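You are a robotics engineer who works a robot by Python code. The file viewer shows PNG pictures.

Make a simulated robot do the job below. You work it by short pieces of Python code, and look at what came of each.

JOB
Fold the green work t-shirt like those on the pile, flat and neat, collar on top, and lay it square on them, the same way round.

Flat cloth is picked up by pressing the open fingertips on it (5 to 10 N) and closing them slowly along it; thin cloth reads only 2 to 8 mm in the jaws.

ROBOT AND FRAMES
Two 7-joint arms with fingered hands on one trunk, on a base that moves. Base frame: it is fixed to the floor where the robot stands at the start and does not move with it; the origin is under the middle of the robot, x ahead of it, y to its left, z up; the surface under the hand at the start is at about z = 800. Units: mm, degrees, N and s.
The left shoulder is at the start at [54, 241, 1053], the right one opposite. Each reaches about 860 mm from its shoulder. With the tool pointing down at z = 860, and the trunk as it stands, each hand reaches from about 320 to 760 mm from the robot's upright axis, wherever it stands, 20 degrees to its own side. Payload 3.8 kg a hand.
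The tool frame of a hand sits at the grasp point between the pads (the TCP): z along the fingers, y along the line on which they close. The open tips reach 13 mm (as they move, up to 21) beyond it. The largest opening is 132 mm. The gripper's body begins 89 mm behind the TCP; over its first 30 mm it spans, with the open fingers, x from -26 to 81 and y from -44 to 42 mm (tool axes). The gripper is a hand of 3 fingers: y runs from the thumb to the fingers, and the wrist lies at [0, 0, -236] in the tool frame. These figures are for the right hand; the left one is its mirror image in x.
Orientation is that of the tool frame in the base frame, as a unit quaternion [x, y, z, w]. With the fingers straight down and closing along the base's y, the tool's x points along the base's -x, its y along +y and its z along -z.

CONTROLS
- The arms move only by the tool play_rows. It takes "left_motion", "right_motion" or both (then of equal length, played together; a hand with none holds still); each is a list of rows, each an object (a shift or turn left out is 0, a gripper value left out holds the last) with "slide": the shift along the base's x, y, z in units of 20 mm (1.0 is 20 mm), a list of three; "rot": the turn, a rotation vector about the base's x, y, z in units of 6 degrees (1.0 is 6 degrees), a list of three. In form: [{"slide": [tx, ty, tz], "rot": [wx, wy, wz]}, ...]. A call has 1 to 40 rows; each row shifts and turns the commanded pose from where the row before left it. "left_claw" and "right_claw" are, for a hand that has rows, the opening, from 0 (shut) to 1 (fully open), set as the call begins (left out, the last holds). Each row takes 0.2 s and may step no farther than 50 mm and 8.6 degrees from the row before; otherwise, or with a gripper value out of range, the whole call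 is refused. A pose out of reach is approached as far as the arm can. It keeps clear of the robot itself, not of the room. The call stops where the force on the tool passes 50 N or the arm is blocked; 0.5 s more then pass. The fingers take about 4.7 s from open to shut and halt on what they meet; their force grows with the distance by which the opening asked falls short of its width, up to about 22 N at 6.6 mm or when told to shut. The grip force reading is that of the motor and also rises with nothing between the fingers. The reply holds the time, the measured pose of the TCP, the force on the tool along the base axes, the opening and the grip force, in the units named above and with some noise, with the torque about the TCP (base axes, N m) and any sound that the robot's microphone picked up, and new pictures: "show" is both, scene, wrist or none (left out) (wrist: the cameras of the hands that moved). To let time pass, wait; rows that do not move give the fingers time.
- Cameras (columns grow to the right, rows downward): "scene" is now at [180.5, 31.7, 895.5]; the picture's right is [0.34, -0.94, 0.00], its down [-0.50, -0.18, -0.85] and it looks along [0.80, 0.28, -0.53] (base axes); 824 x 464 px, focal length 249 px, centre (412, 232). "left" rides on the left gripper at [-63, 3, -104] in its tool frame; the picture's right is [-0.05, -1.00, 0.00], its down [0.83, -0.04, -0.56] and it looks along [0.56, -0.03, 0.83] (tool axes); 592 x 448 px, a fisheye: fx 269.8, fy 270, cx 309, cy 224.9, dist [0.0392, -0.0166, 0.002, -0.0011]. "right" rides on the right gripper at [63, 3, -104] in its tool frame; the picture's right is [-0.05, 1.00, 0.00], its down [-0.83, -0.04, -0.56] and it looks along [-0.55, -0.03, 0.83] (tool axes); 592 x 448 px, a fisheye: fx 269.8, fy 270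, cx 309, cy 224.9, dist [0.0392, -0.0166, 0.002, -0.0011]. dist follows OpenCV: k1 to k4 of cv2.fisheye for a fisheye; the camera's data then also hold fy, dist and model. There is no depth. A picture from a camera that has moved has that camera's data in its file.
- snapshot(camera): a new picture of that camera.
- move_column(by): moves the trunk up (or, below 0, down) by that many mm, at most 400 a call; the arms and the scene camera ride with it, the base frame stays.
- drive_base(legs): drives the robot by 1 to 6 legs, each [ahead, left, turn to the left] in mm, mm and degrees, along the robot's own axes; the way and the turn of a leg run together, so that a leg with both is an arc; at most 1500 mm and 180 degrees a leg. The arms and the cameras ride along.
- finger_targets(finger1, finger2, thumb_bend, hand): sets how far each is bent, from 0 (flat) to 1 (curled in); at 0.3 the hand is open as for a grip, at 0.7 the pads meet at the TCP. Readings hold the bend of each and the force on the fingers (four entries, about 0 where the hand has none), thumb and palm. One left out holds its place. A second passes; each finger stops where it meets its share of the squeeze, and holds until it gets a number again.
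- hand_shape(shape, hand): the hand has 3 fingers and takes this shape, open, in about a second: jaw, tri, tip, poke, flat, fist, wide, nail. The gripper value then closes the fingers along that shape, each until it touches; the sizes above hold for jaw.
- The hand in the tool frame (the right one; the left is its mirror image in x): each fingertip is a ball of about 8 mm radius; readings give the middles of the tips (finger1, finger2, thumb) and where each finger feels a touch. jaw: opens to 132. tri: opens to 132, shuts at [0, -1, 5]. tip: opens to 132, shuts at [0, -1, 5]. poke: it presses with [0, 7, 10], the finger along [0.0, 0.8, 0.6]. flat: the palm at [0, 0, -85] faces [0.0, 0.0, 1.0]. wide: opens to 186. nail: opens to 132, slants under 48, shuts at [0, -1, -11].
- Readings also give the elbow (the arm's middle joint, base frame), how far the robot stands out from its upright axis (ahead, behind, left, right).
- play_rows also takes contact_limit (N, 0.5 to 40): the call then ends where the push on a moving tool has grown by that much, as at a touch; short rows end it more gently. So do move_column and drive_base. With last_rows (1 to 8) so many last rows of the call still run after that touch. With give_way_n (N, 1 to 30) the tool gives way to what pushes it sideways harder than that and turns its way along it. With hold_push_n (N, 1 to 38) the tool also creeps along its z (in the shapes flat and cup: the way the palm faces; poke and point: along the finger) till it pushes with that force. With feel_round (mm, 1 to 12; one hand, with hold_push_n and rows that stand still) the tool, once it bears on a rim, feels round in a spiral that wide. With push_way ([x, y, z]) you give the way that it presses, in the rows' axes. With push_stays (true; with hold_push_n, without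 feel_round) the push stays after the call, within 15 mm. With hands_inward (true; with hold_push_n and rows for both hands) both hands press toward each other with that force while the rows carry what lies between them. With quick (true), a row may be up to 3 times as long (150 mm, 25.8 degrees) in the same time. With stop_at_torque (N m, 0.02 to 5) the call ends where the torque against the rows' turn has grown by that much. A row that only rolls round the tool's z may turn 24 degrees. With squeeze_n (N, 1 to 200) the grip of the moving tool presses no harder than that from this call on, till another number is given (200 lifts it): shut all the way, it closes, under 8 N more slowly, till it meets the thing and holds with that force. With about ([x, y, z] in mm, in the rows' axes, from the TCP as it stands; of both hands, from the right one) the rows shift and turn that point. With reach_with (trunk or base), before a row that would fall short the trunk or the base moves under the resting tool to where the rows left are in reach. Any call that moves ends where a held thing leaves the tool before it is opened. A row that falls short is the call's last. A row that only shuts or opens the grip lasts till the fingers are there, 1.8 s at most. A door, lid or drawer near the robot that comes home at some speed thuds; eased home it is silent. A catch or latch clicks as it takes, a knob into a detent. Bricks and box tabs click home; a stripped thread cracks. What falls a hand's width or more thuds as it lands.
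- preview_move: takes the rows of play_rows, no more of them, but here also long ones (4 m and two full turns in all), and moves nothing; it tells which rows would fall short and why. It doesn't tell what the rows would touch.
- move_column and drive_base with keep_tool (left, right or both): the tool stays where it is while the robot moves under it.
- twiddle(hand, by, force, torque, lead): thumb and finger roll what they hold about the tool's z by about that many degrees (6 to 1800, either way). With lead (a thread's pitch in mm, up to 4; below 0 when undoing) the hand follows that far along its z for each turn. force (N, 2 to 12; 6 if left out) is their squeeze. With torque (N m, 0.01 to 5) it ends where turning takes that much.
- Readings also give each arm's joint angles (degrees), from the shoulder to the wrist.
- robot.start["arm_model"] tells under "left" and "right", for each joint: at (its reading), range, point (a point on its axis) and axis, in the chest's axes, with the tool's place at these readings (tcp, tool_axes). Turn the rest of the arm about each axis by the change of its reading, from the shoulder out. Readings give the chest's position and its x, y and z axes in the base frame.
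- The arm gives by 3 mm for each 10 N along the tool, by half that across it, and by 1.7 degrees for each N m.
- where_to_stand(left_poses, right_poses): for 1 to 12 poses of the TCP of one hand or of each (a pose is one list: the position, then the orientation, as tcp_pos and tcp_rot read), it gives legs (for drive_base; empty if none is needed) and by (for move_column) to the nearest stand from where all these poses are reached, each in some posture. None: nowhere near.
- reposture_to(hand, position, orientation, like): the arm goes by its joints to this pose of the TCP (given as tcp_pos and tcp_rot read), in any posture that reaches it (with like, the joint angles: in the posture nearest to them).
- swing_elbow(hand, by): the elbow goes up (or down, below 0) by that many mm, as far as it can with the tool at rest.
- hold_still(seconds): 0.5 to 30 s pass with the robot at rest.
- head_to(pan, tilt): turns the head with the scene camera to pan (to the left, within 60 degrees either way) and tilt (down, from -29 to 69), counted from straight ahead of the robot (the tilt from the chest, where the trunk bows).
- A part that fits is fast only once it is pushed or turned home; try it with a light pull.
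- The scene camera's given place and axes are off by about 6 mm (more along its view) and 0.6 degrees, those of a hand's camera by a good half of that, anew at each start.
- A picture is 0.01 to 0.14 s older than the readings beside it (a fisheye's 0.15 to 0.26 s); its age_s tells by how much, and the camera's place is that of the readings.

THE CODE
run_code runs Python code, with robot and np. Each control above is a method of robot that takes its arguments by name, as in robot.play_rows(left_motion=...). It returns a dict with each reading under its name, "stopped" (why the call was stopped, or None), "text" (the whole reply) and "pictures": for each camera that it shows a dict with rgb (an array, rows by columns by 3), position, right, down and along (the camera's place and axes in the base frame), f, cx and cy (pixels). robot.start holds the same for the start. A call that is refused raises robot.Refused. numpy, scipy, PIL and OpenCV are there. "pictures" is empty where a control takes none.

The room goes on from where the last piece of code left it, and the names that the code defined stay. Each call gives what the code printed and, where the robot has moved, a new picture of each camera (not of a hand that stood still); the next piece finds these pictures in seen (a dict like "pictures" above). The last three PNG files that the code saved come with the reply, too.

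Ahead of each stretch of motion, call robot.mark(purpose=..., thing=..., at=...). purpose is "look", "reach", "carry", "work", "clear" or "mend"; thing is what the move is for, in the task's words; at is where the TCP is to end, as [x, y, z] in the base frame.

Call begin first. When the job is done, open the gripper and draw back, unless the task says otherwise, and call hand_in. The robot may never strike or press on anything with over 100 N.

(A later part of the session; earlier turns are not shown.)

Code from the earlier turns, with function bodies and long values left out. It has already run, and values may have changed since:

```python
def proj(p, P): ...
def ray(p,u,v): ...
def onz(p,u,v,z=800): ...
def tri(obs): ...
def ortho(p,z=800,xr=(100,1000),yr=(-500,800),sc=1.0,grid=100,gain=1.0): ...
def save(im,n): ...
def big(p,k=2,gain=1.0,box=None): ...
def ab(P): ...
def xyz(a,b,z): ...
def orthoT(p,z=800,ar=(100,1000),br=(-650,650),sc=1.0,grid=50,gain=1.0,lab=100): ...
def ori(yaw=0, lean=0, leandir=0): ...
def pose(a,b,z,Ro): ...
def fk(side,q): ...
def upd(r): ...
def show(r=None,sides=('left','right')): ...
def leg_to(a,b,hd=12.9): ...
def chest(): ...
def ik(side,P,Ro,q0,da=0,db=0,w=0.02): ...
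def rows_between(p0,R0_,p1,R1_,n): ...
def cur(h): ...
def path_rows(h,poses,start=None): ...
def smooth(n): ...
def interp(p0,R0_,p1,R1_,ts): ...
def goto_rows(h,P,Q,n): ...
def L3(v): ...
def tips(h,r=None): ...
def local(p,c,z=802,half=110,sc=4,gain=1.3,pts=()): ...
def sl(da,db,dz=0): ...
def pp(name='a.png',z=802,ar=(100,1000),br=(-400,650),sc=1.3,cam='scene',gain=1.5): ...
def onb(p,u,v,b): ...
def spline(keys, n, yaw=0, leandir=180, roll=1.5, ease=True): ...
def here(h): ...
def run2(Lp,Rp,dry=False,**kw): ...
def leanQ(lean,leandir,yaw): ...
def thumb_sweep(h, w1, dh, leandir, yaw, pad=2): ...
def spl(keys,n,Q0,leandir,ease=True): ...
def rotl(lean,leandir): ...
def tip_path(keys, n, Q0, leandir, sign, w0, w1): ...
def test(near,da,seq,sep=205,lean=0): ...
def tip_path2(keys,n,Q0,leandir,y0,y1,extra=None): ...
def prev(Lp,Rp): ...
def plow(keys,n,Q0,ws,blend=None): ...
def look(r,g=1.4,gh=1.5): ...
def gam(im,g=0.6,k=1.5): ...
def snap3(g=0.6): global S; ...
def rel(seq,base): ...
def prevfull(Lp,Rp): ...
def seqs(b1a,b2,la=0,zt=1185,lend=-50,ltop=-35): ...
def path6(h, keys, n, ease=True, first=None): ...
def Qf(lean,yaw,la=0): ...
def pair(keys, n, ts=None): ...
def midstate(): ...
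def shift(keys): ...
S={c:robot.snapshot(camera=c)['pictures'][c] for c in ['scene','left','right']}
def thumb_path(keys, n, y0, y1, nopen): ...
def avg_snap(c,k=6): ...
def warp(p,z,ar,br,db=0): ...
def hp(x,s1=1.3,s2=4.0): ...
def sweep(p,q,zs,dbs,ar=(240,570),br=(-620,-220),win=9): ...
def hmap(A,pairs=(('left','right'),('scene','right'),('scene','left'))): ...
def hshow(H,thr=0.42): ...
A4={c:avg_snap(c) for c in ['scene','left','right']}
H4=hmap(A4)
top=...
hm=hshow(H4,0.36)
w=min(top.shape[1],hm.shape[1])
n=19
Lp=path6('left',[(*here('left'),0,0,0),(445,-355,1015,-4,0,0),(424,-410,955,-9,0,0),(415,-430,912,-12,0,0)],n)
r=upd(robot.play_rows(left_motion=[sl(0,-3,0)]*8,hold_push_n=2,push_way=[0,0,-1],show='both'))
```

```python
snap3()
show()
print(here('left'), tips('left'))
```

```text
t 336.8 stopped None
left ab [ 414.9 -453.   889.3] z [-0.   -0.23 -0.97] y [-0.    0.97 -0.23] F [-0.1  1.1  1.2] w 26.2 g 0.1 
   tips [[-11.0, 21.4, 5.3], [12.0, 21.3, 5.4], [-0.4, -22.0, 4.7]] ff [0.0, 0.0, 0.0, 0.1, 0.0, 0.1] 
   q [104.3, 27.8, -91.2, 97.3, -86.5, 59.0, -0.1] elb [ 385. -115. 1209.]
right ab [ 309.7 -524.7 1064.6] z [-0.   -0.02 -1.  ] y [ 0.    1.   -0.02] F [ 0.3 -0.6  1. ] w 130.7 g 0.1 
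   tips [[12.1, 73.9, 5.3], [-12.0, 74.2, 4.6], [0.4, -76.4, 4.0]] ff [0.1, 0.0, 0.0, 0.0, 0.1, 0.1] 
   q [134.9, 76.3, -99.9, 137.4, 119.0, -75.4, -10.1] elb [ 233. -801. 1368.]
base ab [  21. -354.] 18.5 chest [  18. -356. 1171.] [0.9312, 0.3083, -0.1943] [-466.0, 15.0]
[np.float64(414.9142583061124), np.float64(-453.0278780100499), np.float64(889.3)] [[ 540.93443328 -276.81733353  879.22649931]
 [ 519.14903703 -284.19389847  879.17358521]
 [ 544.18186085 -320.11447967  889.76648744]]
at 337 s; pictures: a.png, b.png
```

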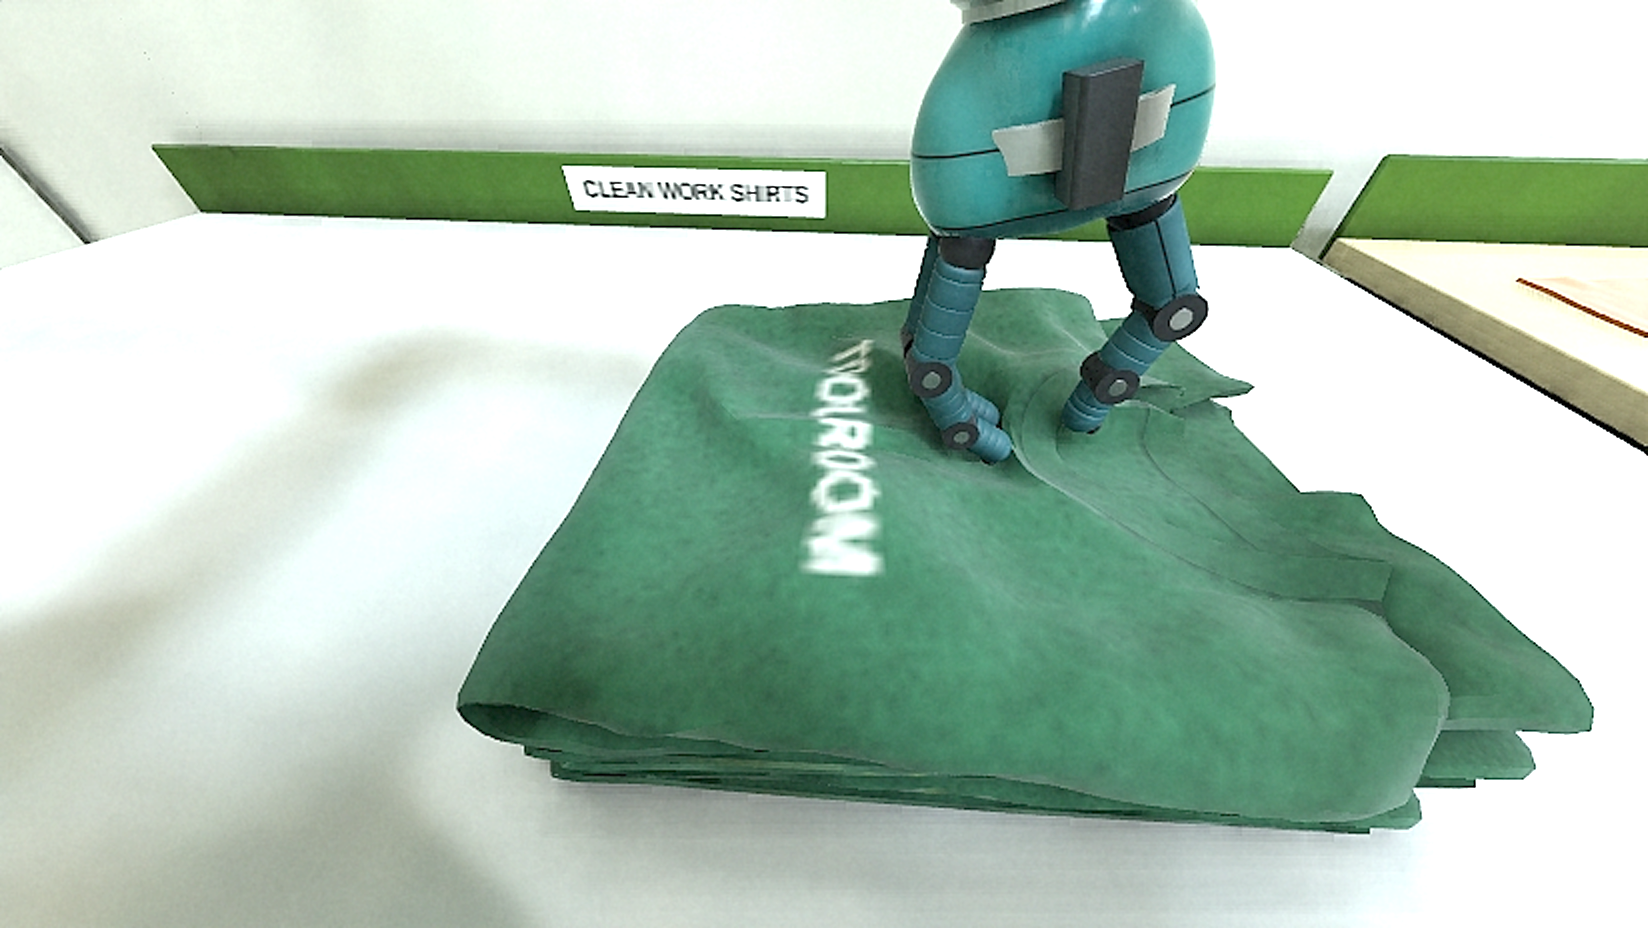

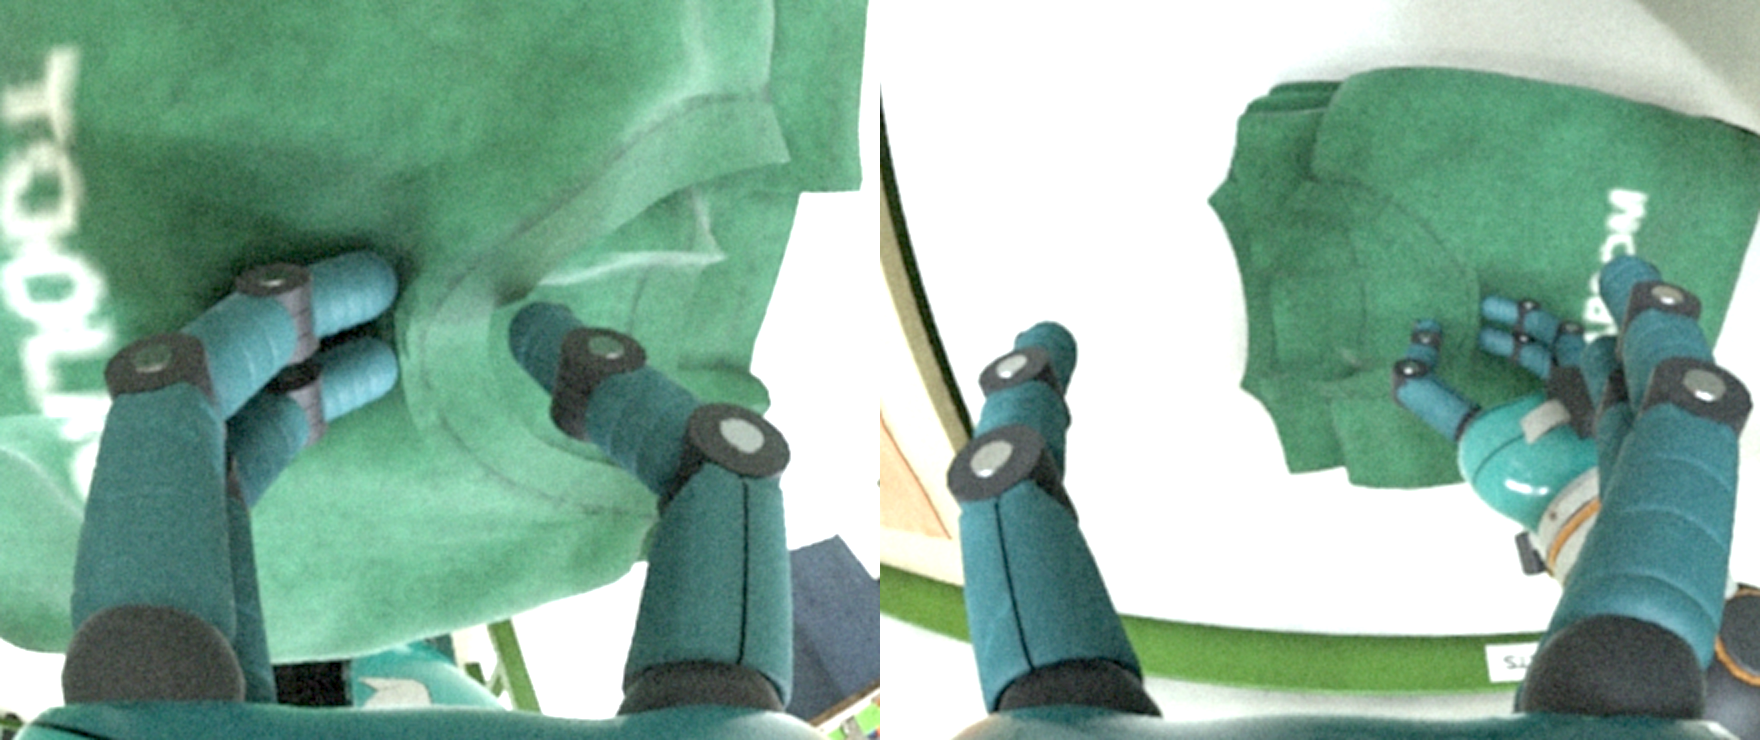

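```python
robot.mark(purpose="clear", thing="green work t-shirt on the pile", at=[float(v) for v in xyz(465,-300,1065)])
r=robot.play_rows(left_motion=[sl(0,0,5),sl(0,0,10),sl(0,0,14),sl(0,0,16)])
upd(r); show(sides=('left',))
print(r['stopped'])
```

```text
t 338.5 stopped None
left ab [ 414.6 -453.6  933.6] z [-0.   -0.23 -0.97] y [ 0.    0.97 -0.23] F [-0.1  0.  -0.2] w 26.2 g 0.1 
   tips [[-11.0, 21.4, 5.3], [12.0, 21.3, 5.4], [-0.4, -22.0, 4.7]] ff [0.0, 0.0, 0.1, 0.0, 0.0, 0.1] 
   q [107.6, 30.0, -87.8, 98.6, -82.4, 62.5, -0.7] elb [ 383. -111. 1233.]
base ab [  21. -354.] 18.5 chest [  18. -356. 1171.] [0.9312, 0.3083, -0.1944] [-466.0, 15.0]
None
at 338 s; pictures: scene, left
```

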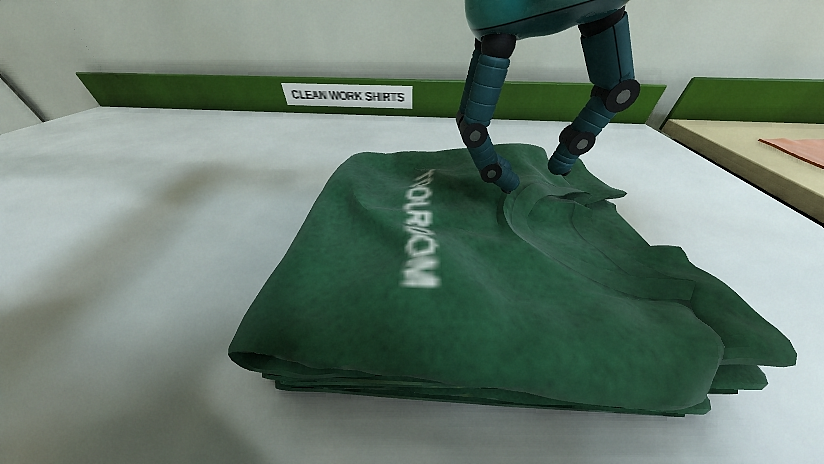

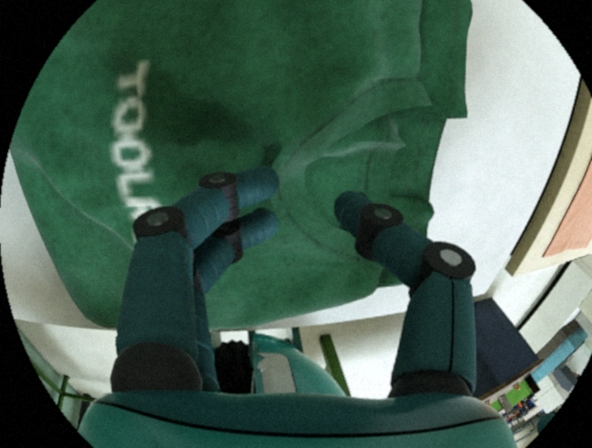

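```python
snap3()
import inspect
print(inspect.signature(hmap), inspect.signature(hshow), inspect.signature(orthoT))
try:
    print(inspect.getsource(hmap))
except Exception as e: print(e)
```

```text
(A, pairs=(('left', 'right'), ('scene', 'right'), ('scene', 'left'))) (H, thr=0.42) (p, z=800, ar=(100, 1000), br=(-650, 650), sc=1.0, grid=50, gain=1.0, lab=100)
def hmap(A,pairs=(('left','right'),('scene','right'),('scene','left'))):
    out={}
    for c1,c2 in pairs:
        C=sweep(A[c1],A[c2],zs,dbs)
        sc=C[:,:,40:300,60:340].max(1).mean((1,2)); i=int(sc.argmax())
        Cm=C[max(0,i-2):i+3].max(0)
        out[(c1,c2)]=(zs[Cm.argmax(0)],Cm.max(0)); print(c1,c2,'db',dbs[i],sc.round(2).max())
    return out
at 338 s; pictures: a.png, b.png
```

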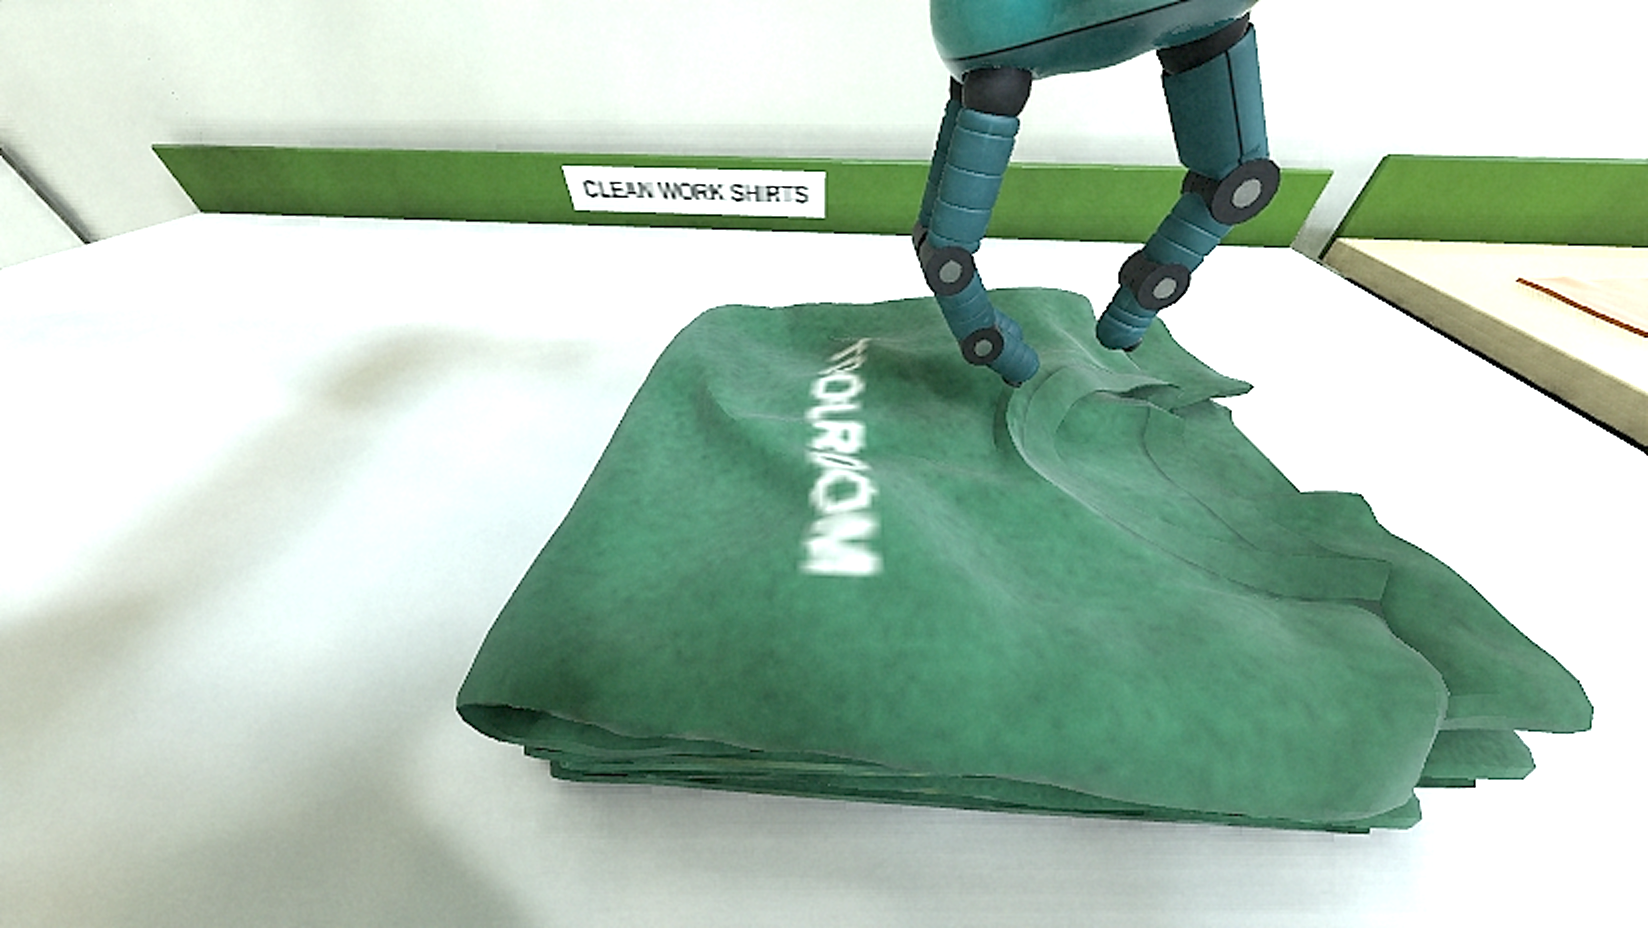

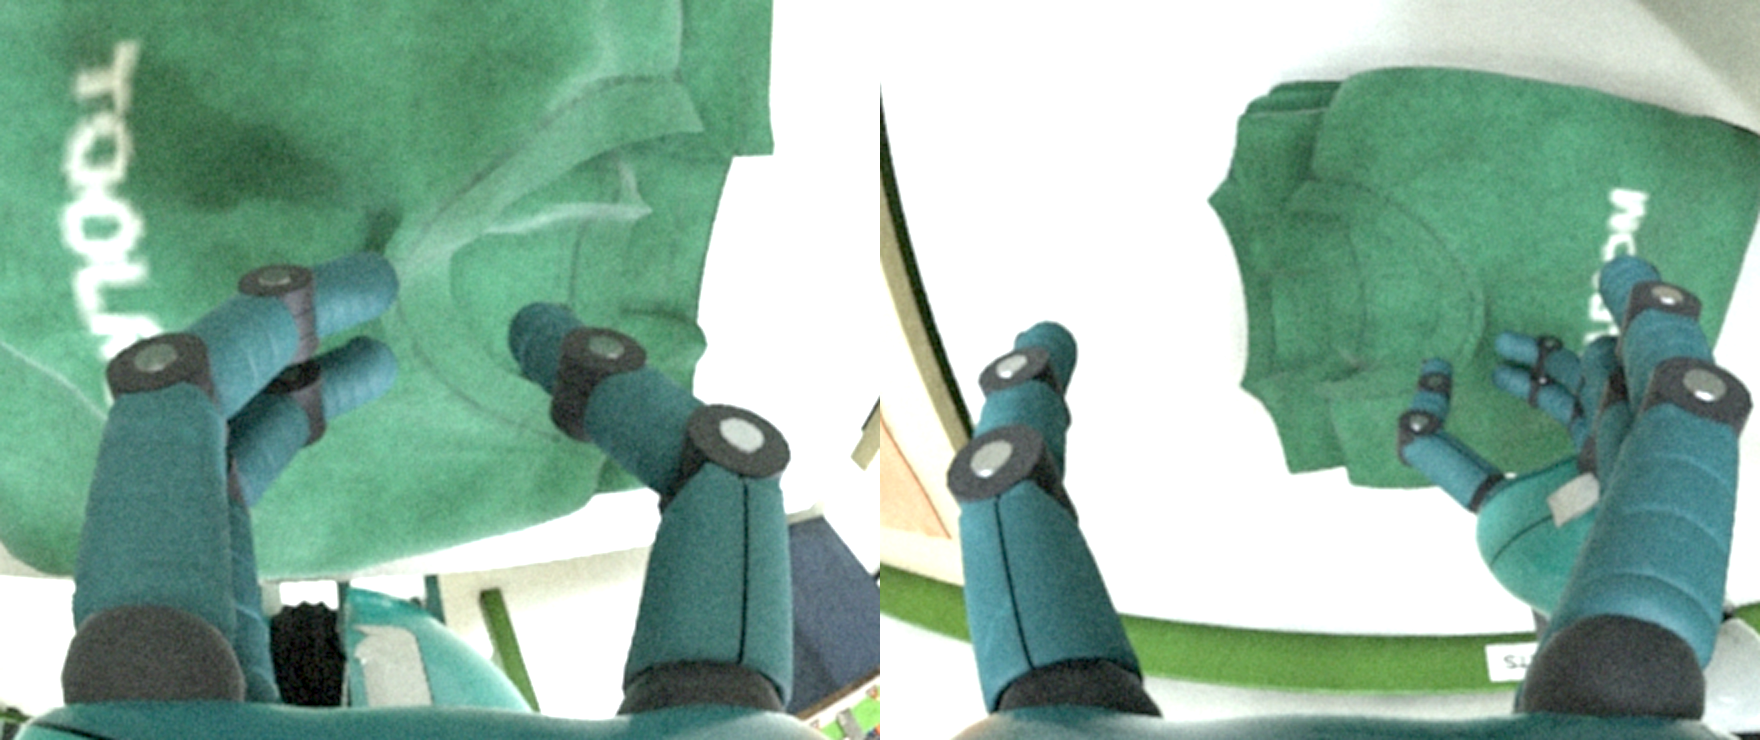

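```python
A={c:avg_snap(c) for c in ('scene','left','right')}
H=hmap(A)
hshow(H,0.36)
```

```text
left right db -2 0.25
scene right db -2 0.31
scene left db 3 0.25
at 338 s; pictures: none, as the robot has not moved
```

```python
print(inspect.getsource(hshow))
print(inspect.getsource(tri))
o=hshow(H,0.36)
print(type(o))
if o is not None:
    save(o,'h.png') if False else None
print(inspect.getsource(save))
```

```text
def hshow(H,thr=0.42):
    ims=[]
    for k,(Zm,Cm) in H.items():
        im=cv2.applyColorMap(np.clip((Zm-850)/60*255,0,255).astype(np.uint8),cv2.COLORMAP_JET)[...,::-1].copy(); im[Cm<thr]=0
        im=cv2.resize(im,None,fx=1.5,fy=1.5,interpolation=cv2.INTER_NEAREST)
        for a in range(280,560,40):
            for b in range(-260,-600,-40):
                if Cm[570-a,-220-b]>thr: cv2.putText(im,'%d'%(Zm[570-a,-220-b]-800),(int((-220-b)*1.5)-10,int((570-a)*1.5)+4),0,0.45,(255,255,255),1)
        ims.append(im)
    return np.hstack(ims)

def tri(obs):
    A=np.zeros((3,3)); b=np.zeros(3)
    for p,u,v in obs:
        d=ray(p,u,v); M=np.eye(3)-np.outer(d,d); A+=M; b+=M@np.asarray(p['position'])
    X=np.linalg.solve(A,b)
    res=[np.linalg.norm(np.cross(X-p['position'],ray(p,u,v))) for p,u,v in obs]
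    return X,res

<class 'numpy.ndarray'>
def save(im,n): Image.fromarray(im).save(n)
at 338 s; pictures: none, as the robot has not moved
```

```python
save(hshow(H,0.36),'h.png')
ims=[orthoT(A[c],z=885,ar=(230,590),br=(-630,-210),sc=1.5,gain=2.0) for c in ('scene','right','left')]
print([type(i) for i in ims])
save(np.hstack([np.asarray(i) for i in ims]),'o.png')
```

```text
[<class 'numpy.ndarray'>, <class 'numpy.ndarray'>, <class 'numpy.ndarray'>]
at 338 s; pictures: h.png, o.png
```

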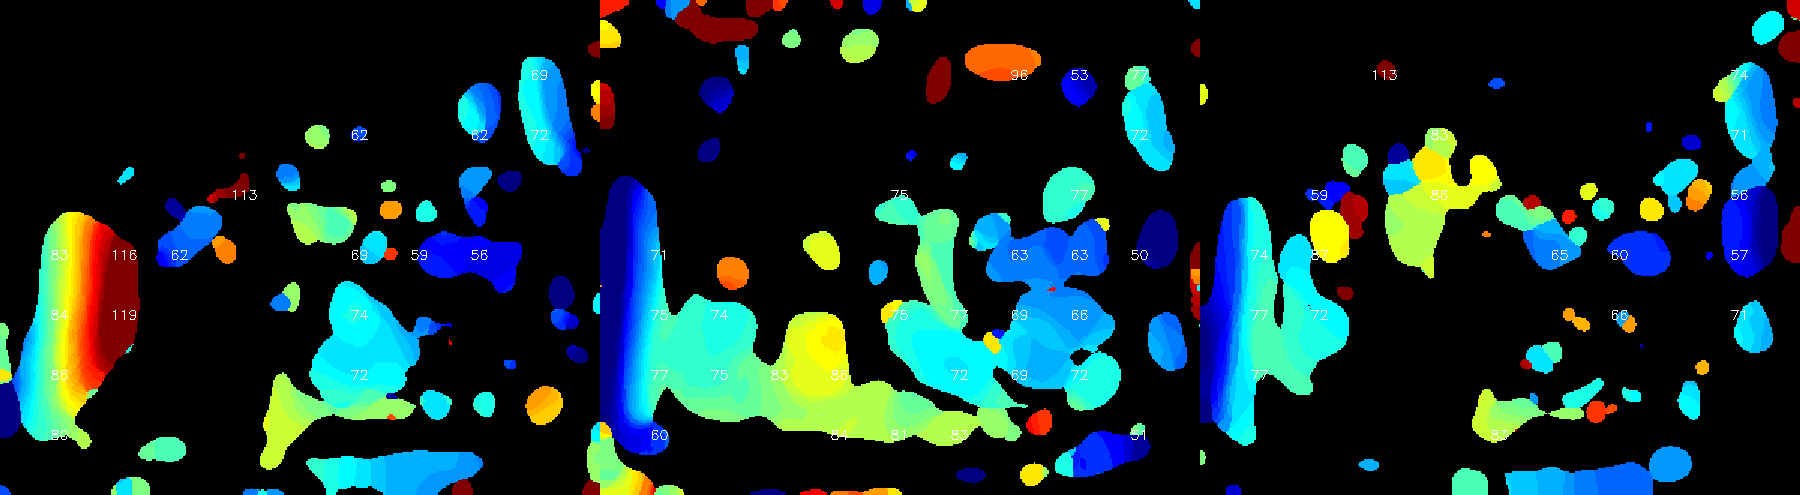

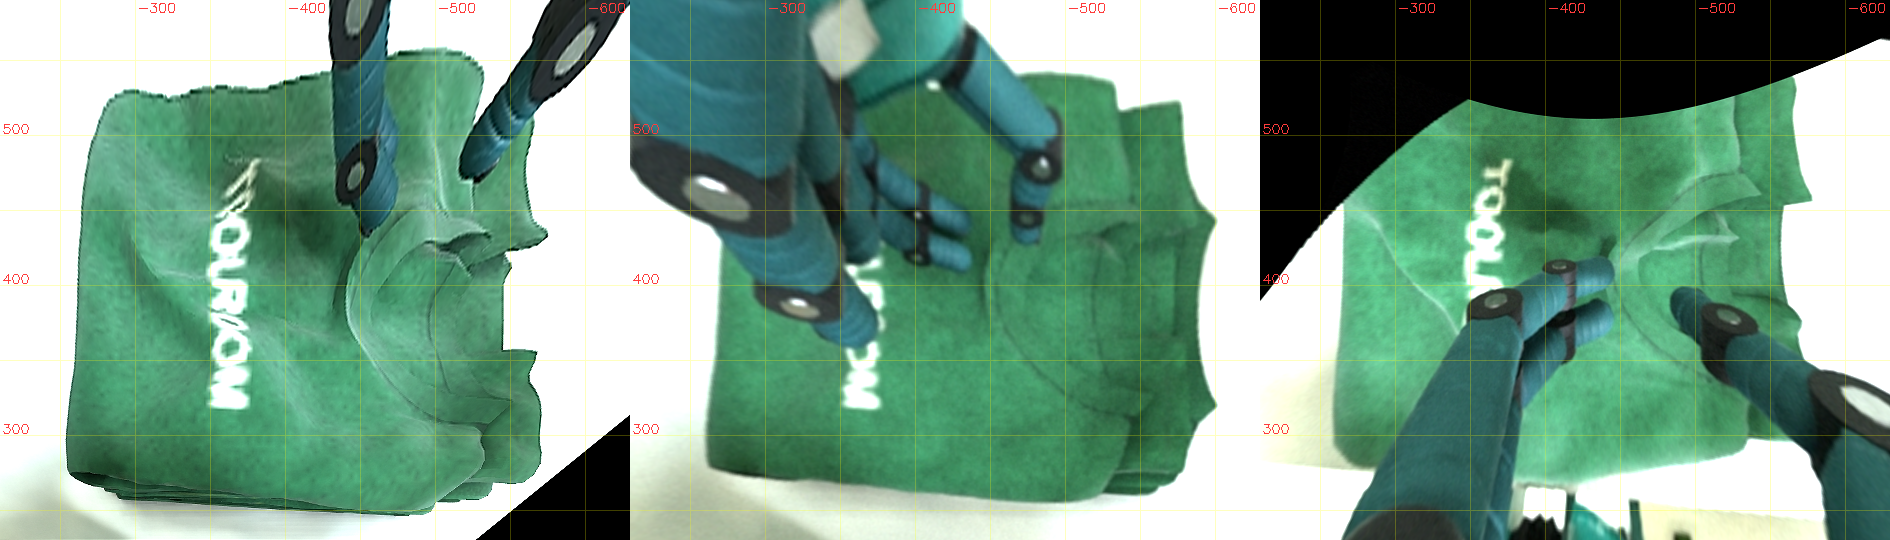

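```python
robot.mark(purpose="clear", thing="green work t-shirt on the pile", at=[float(v) for v in xyz(440,-270,1075)])
h=here('left')
PL=path6('left',[(*h,-12,0,0),(420,-440,1000,-9,0,0),(440,-270,1075,0,0,0)],12)
r=run2(PL,None,left_claw=1.0)
show()
snap3()
```

```text
t 341.5 stopped None
left ab [ 439.8 -269.7 1075.3] z [ 0.   -0.03 -1.  ] y [-0.    1.   -0.03] F [ 0.   0.  -0.2] w 131.1 g 0.0 
   tips [[-12.1, 73.8, 5.0], [12.3, 73.2, 5.2], [0.3, -75.8, 3.7]] ff [0.0, 0.1, 0.0, 0.0, 0.1, 0.1] 
   q [116.2, 56.4, -81.7, 106.0, -67.8, 86.0, -16.5] elb [ 329.   15. 1313.]
right ab [ 309.8 -525.  1064.3] z [-0.   -0.02 -1.  ] y [ 0.    1.   -0.02] F [ 0.6 -0.6  0.8] w 130.7 g 0.1 
   tips [[12.1, 73.9, 5.3], [-12.0, 74.2, 4.6], [0.4, -76.4, 4.0]] ff [0.0, 0.1, 0.0, 0.0, 0.1, 0.0] 
   q [134.7, 76.2, -100.0, 137.3, 118.9, -75.3, -10.1] elb [ 233. -801. 1369.]
base ab [  21. -354.] 18.5 chest [  18. -356. 1172.] [0.9316, 0.3085, -0.1922] [-466.0, 15.0]
t 341.5 stopped None
left ab [ 439.8 -269.7 1075.3] z [ 0.   -0.03 -1.  ] y [-0.    1.   -0.03] F [ 0.   0.  -0.2] w 131.1 g 0.0 
   tips [[-12.1, 73.8, 5.0], [12.3, 73.2, 5.2], [0.3, -75.8, 3.7]] ff [0.0, 0.1, 0.0, 0.0, 0.1, 0.1] 
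   q [116.2, 56.4, -81.7, 106.0, -67.8, 86.0, -16.5] elb [ 329.   15. 1313.]
right ab [ 309.8 -525.  1064.3] z [-0.   -0.02 -1.  ] y [ 0.    1.   -0.02] F [ 0.6 -0.6  0.8] w 130.7 g 0.1 
   tips [[12.1, 73.9, 5.3], [-12.0, 74.2, 4.6], [0.4, -76.4, 4.0]] ff [0.0, 0.1, 0.0, 0.0, 0.1, 0.0] 
   q [134.7, 76.2, -100.0, 137.3, 118.9, -75.3, -10.1] elb [ 233. -801. 1369.]
base ab [  21. -354.] 18.5 chest [  18. -356. 1172.] [0.9316, 0.3085, -0.1922] [-466.0, 15.0]
at 341 s; pictures: scene, left, a.png, b.png
```

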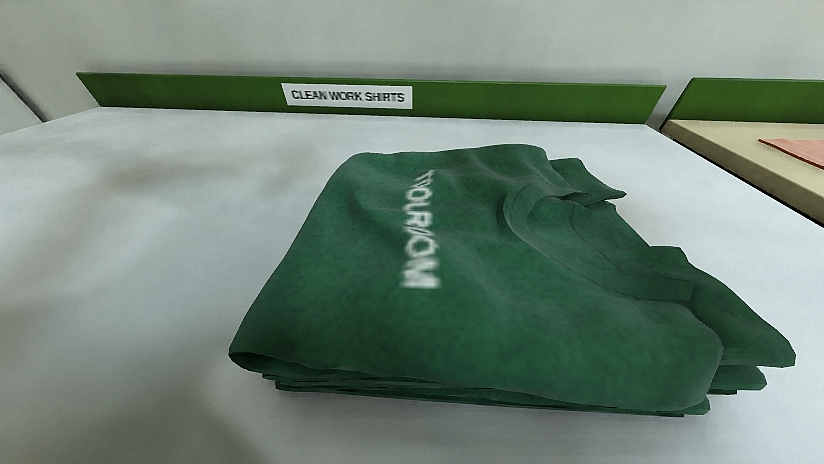

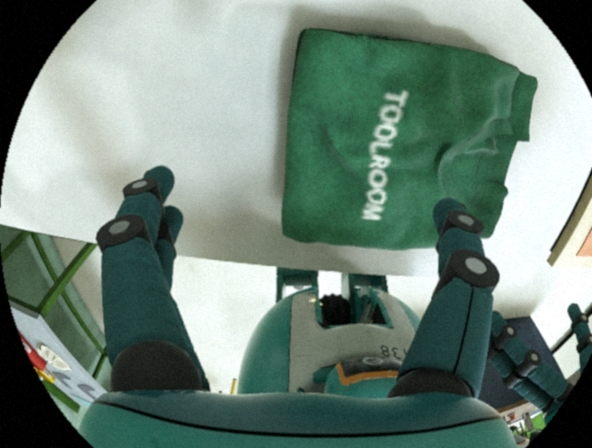

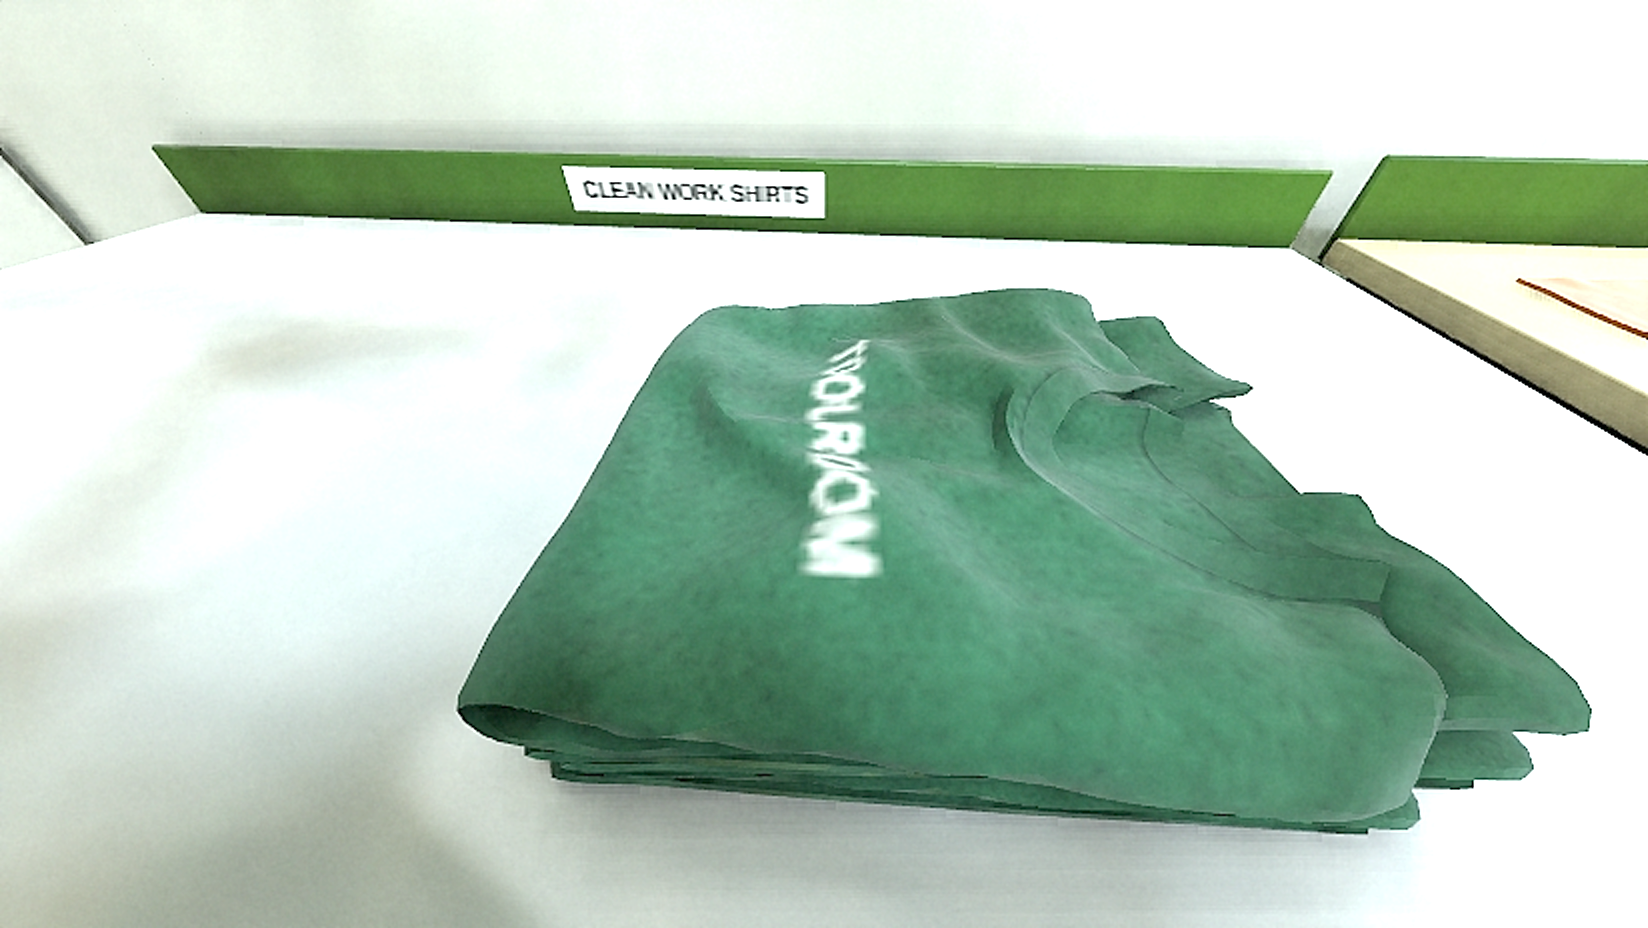

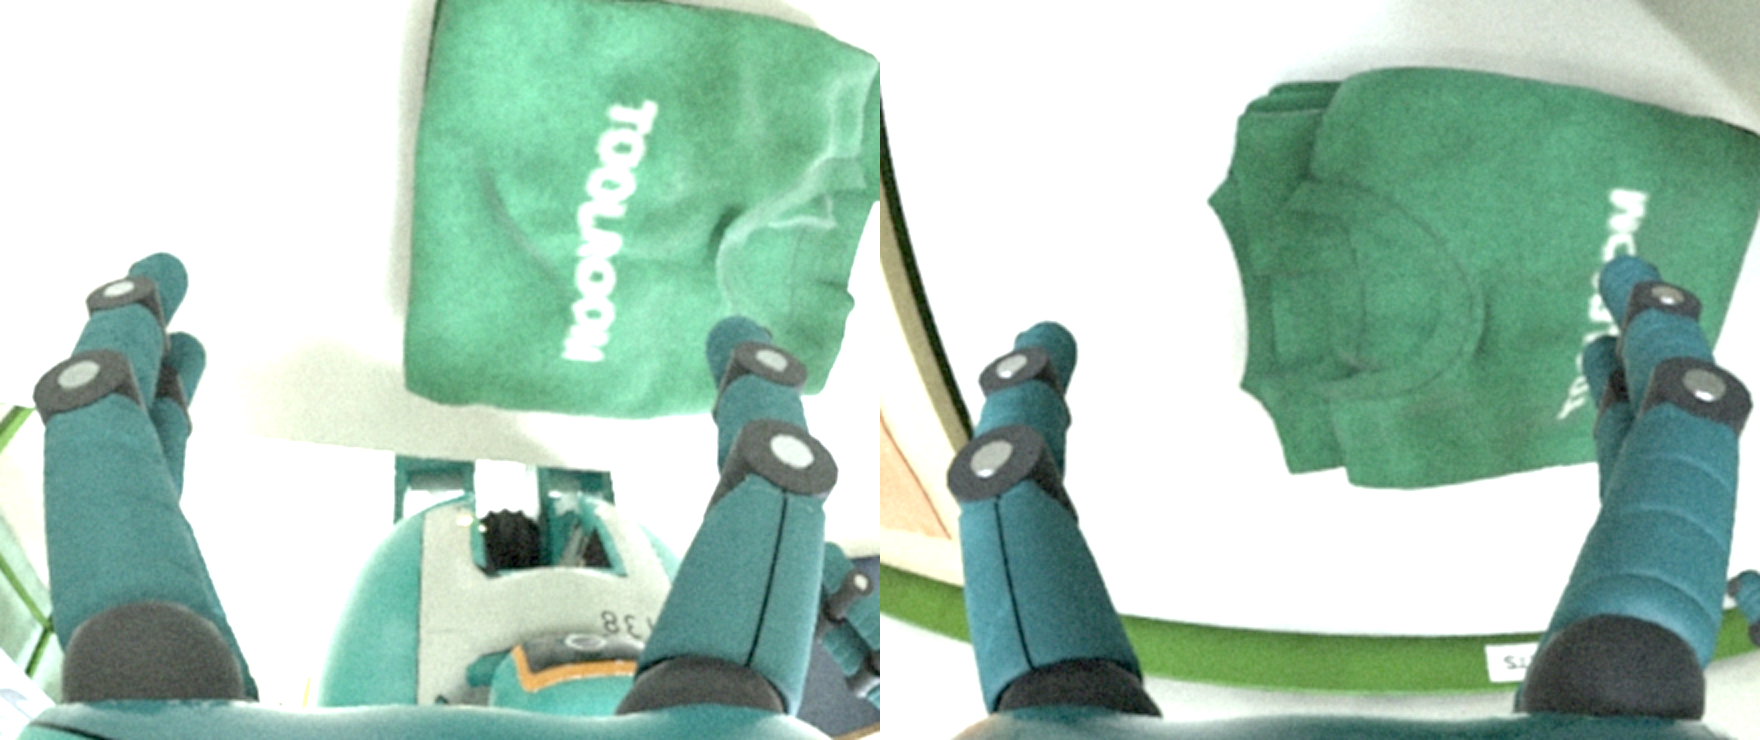

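```python
A={c:avg_snap(c) for c in ('scene','left','right')}
H=hmap(A)
save(hshow(H,0.36),'h.png')
ims=[orthoT(A[c],z=875,ar=(230,590),br=(-630,-210),sc=1.5,gain=2.0) for c in ('scene','right','left')]
save(np.hstack(ims),'o.png')
```

```text
left right db 0 0.31
scene right db -3 0.35
scene left db 1 0.35
at 341 s; pictures: h.png, o.png
```

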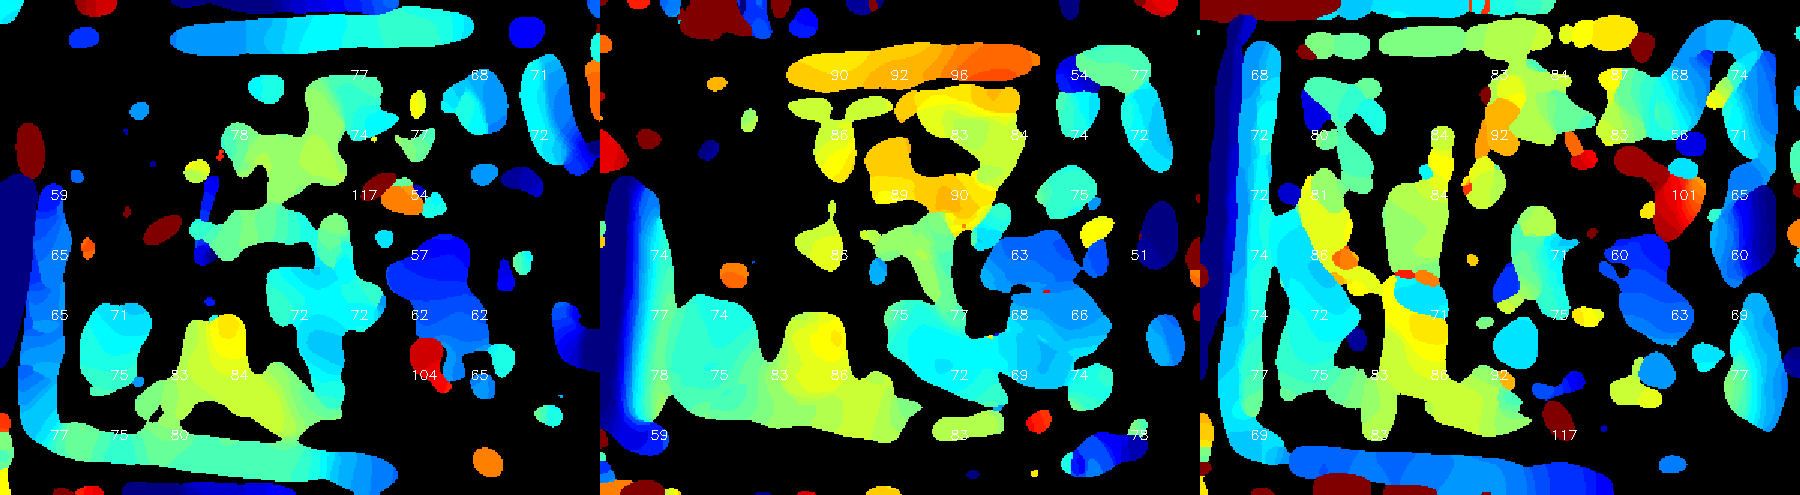

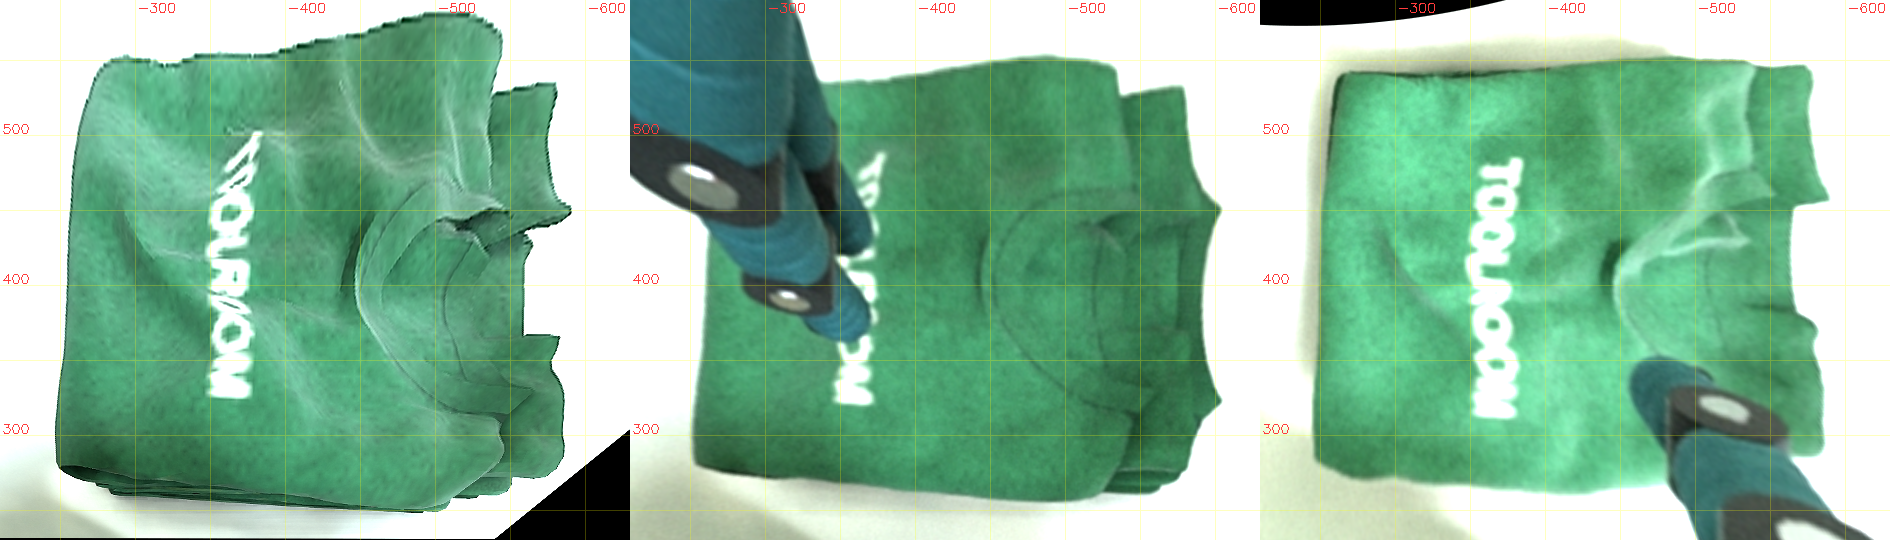

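Request:
hand_in()

```text
Handed in.
```

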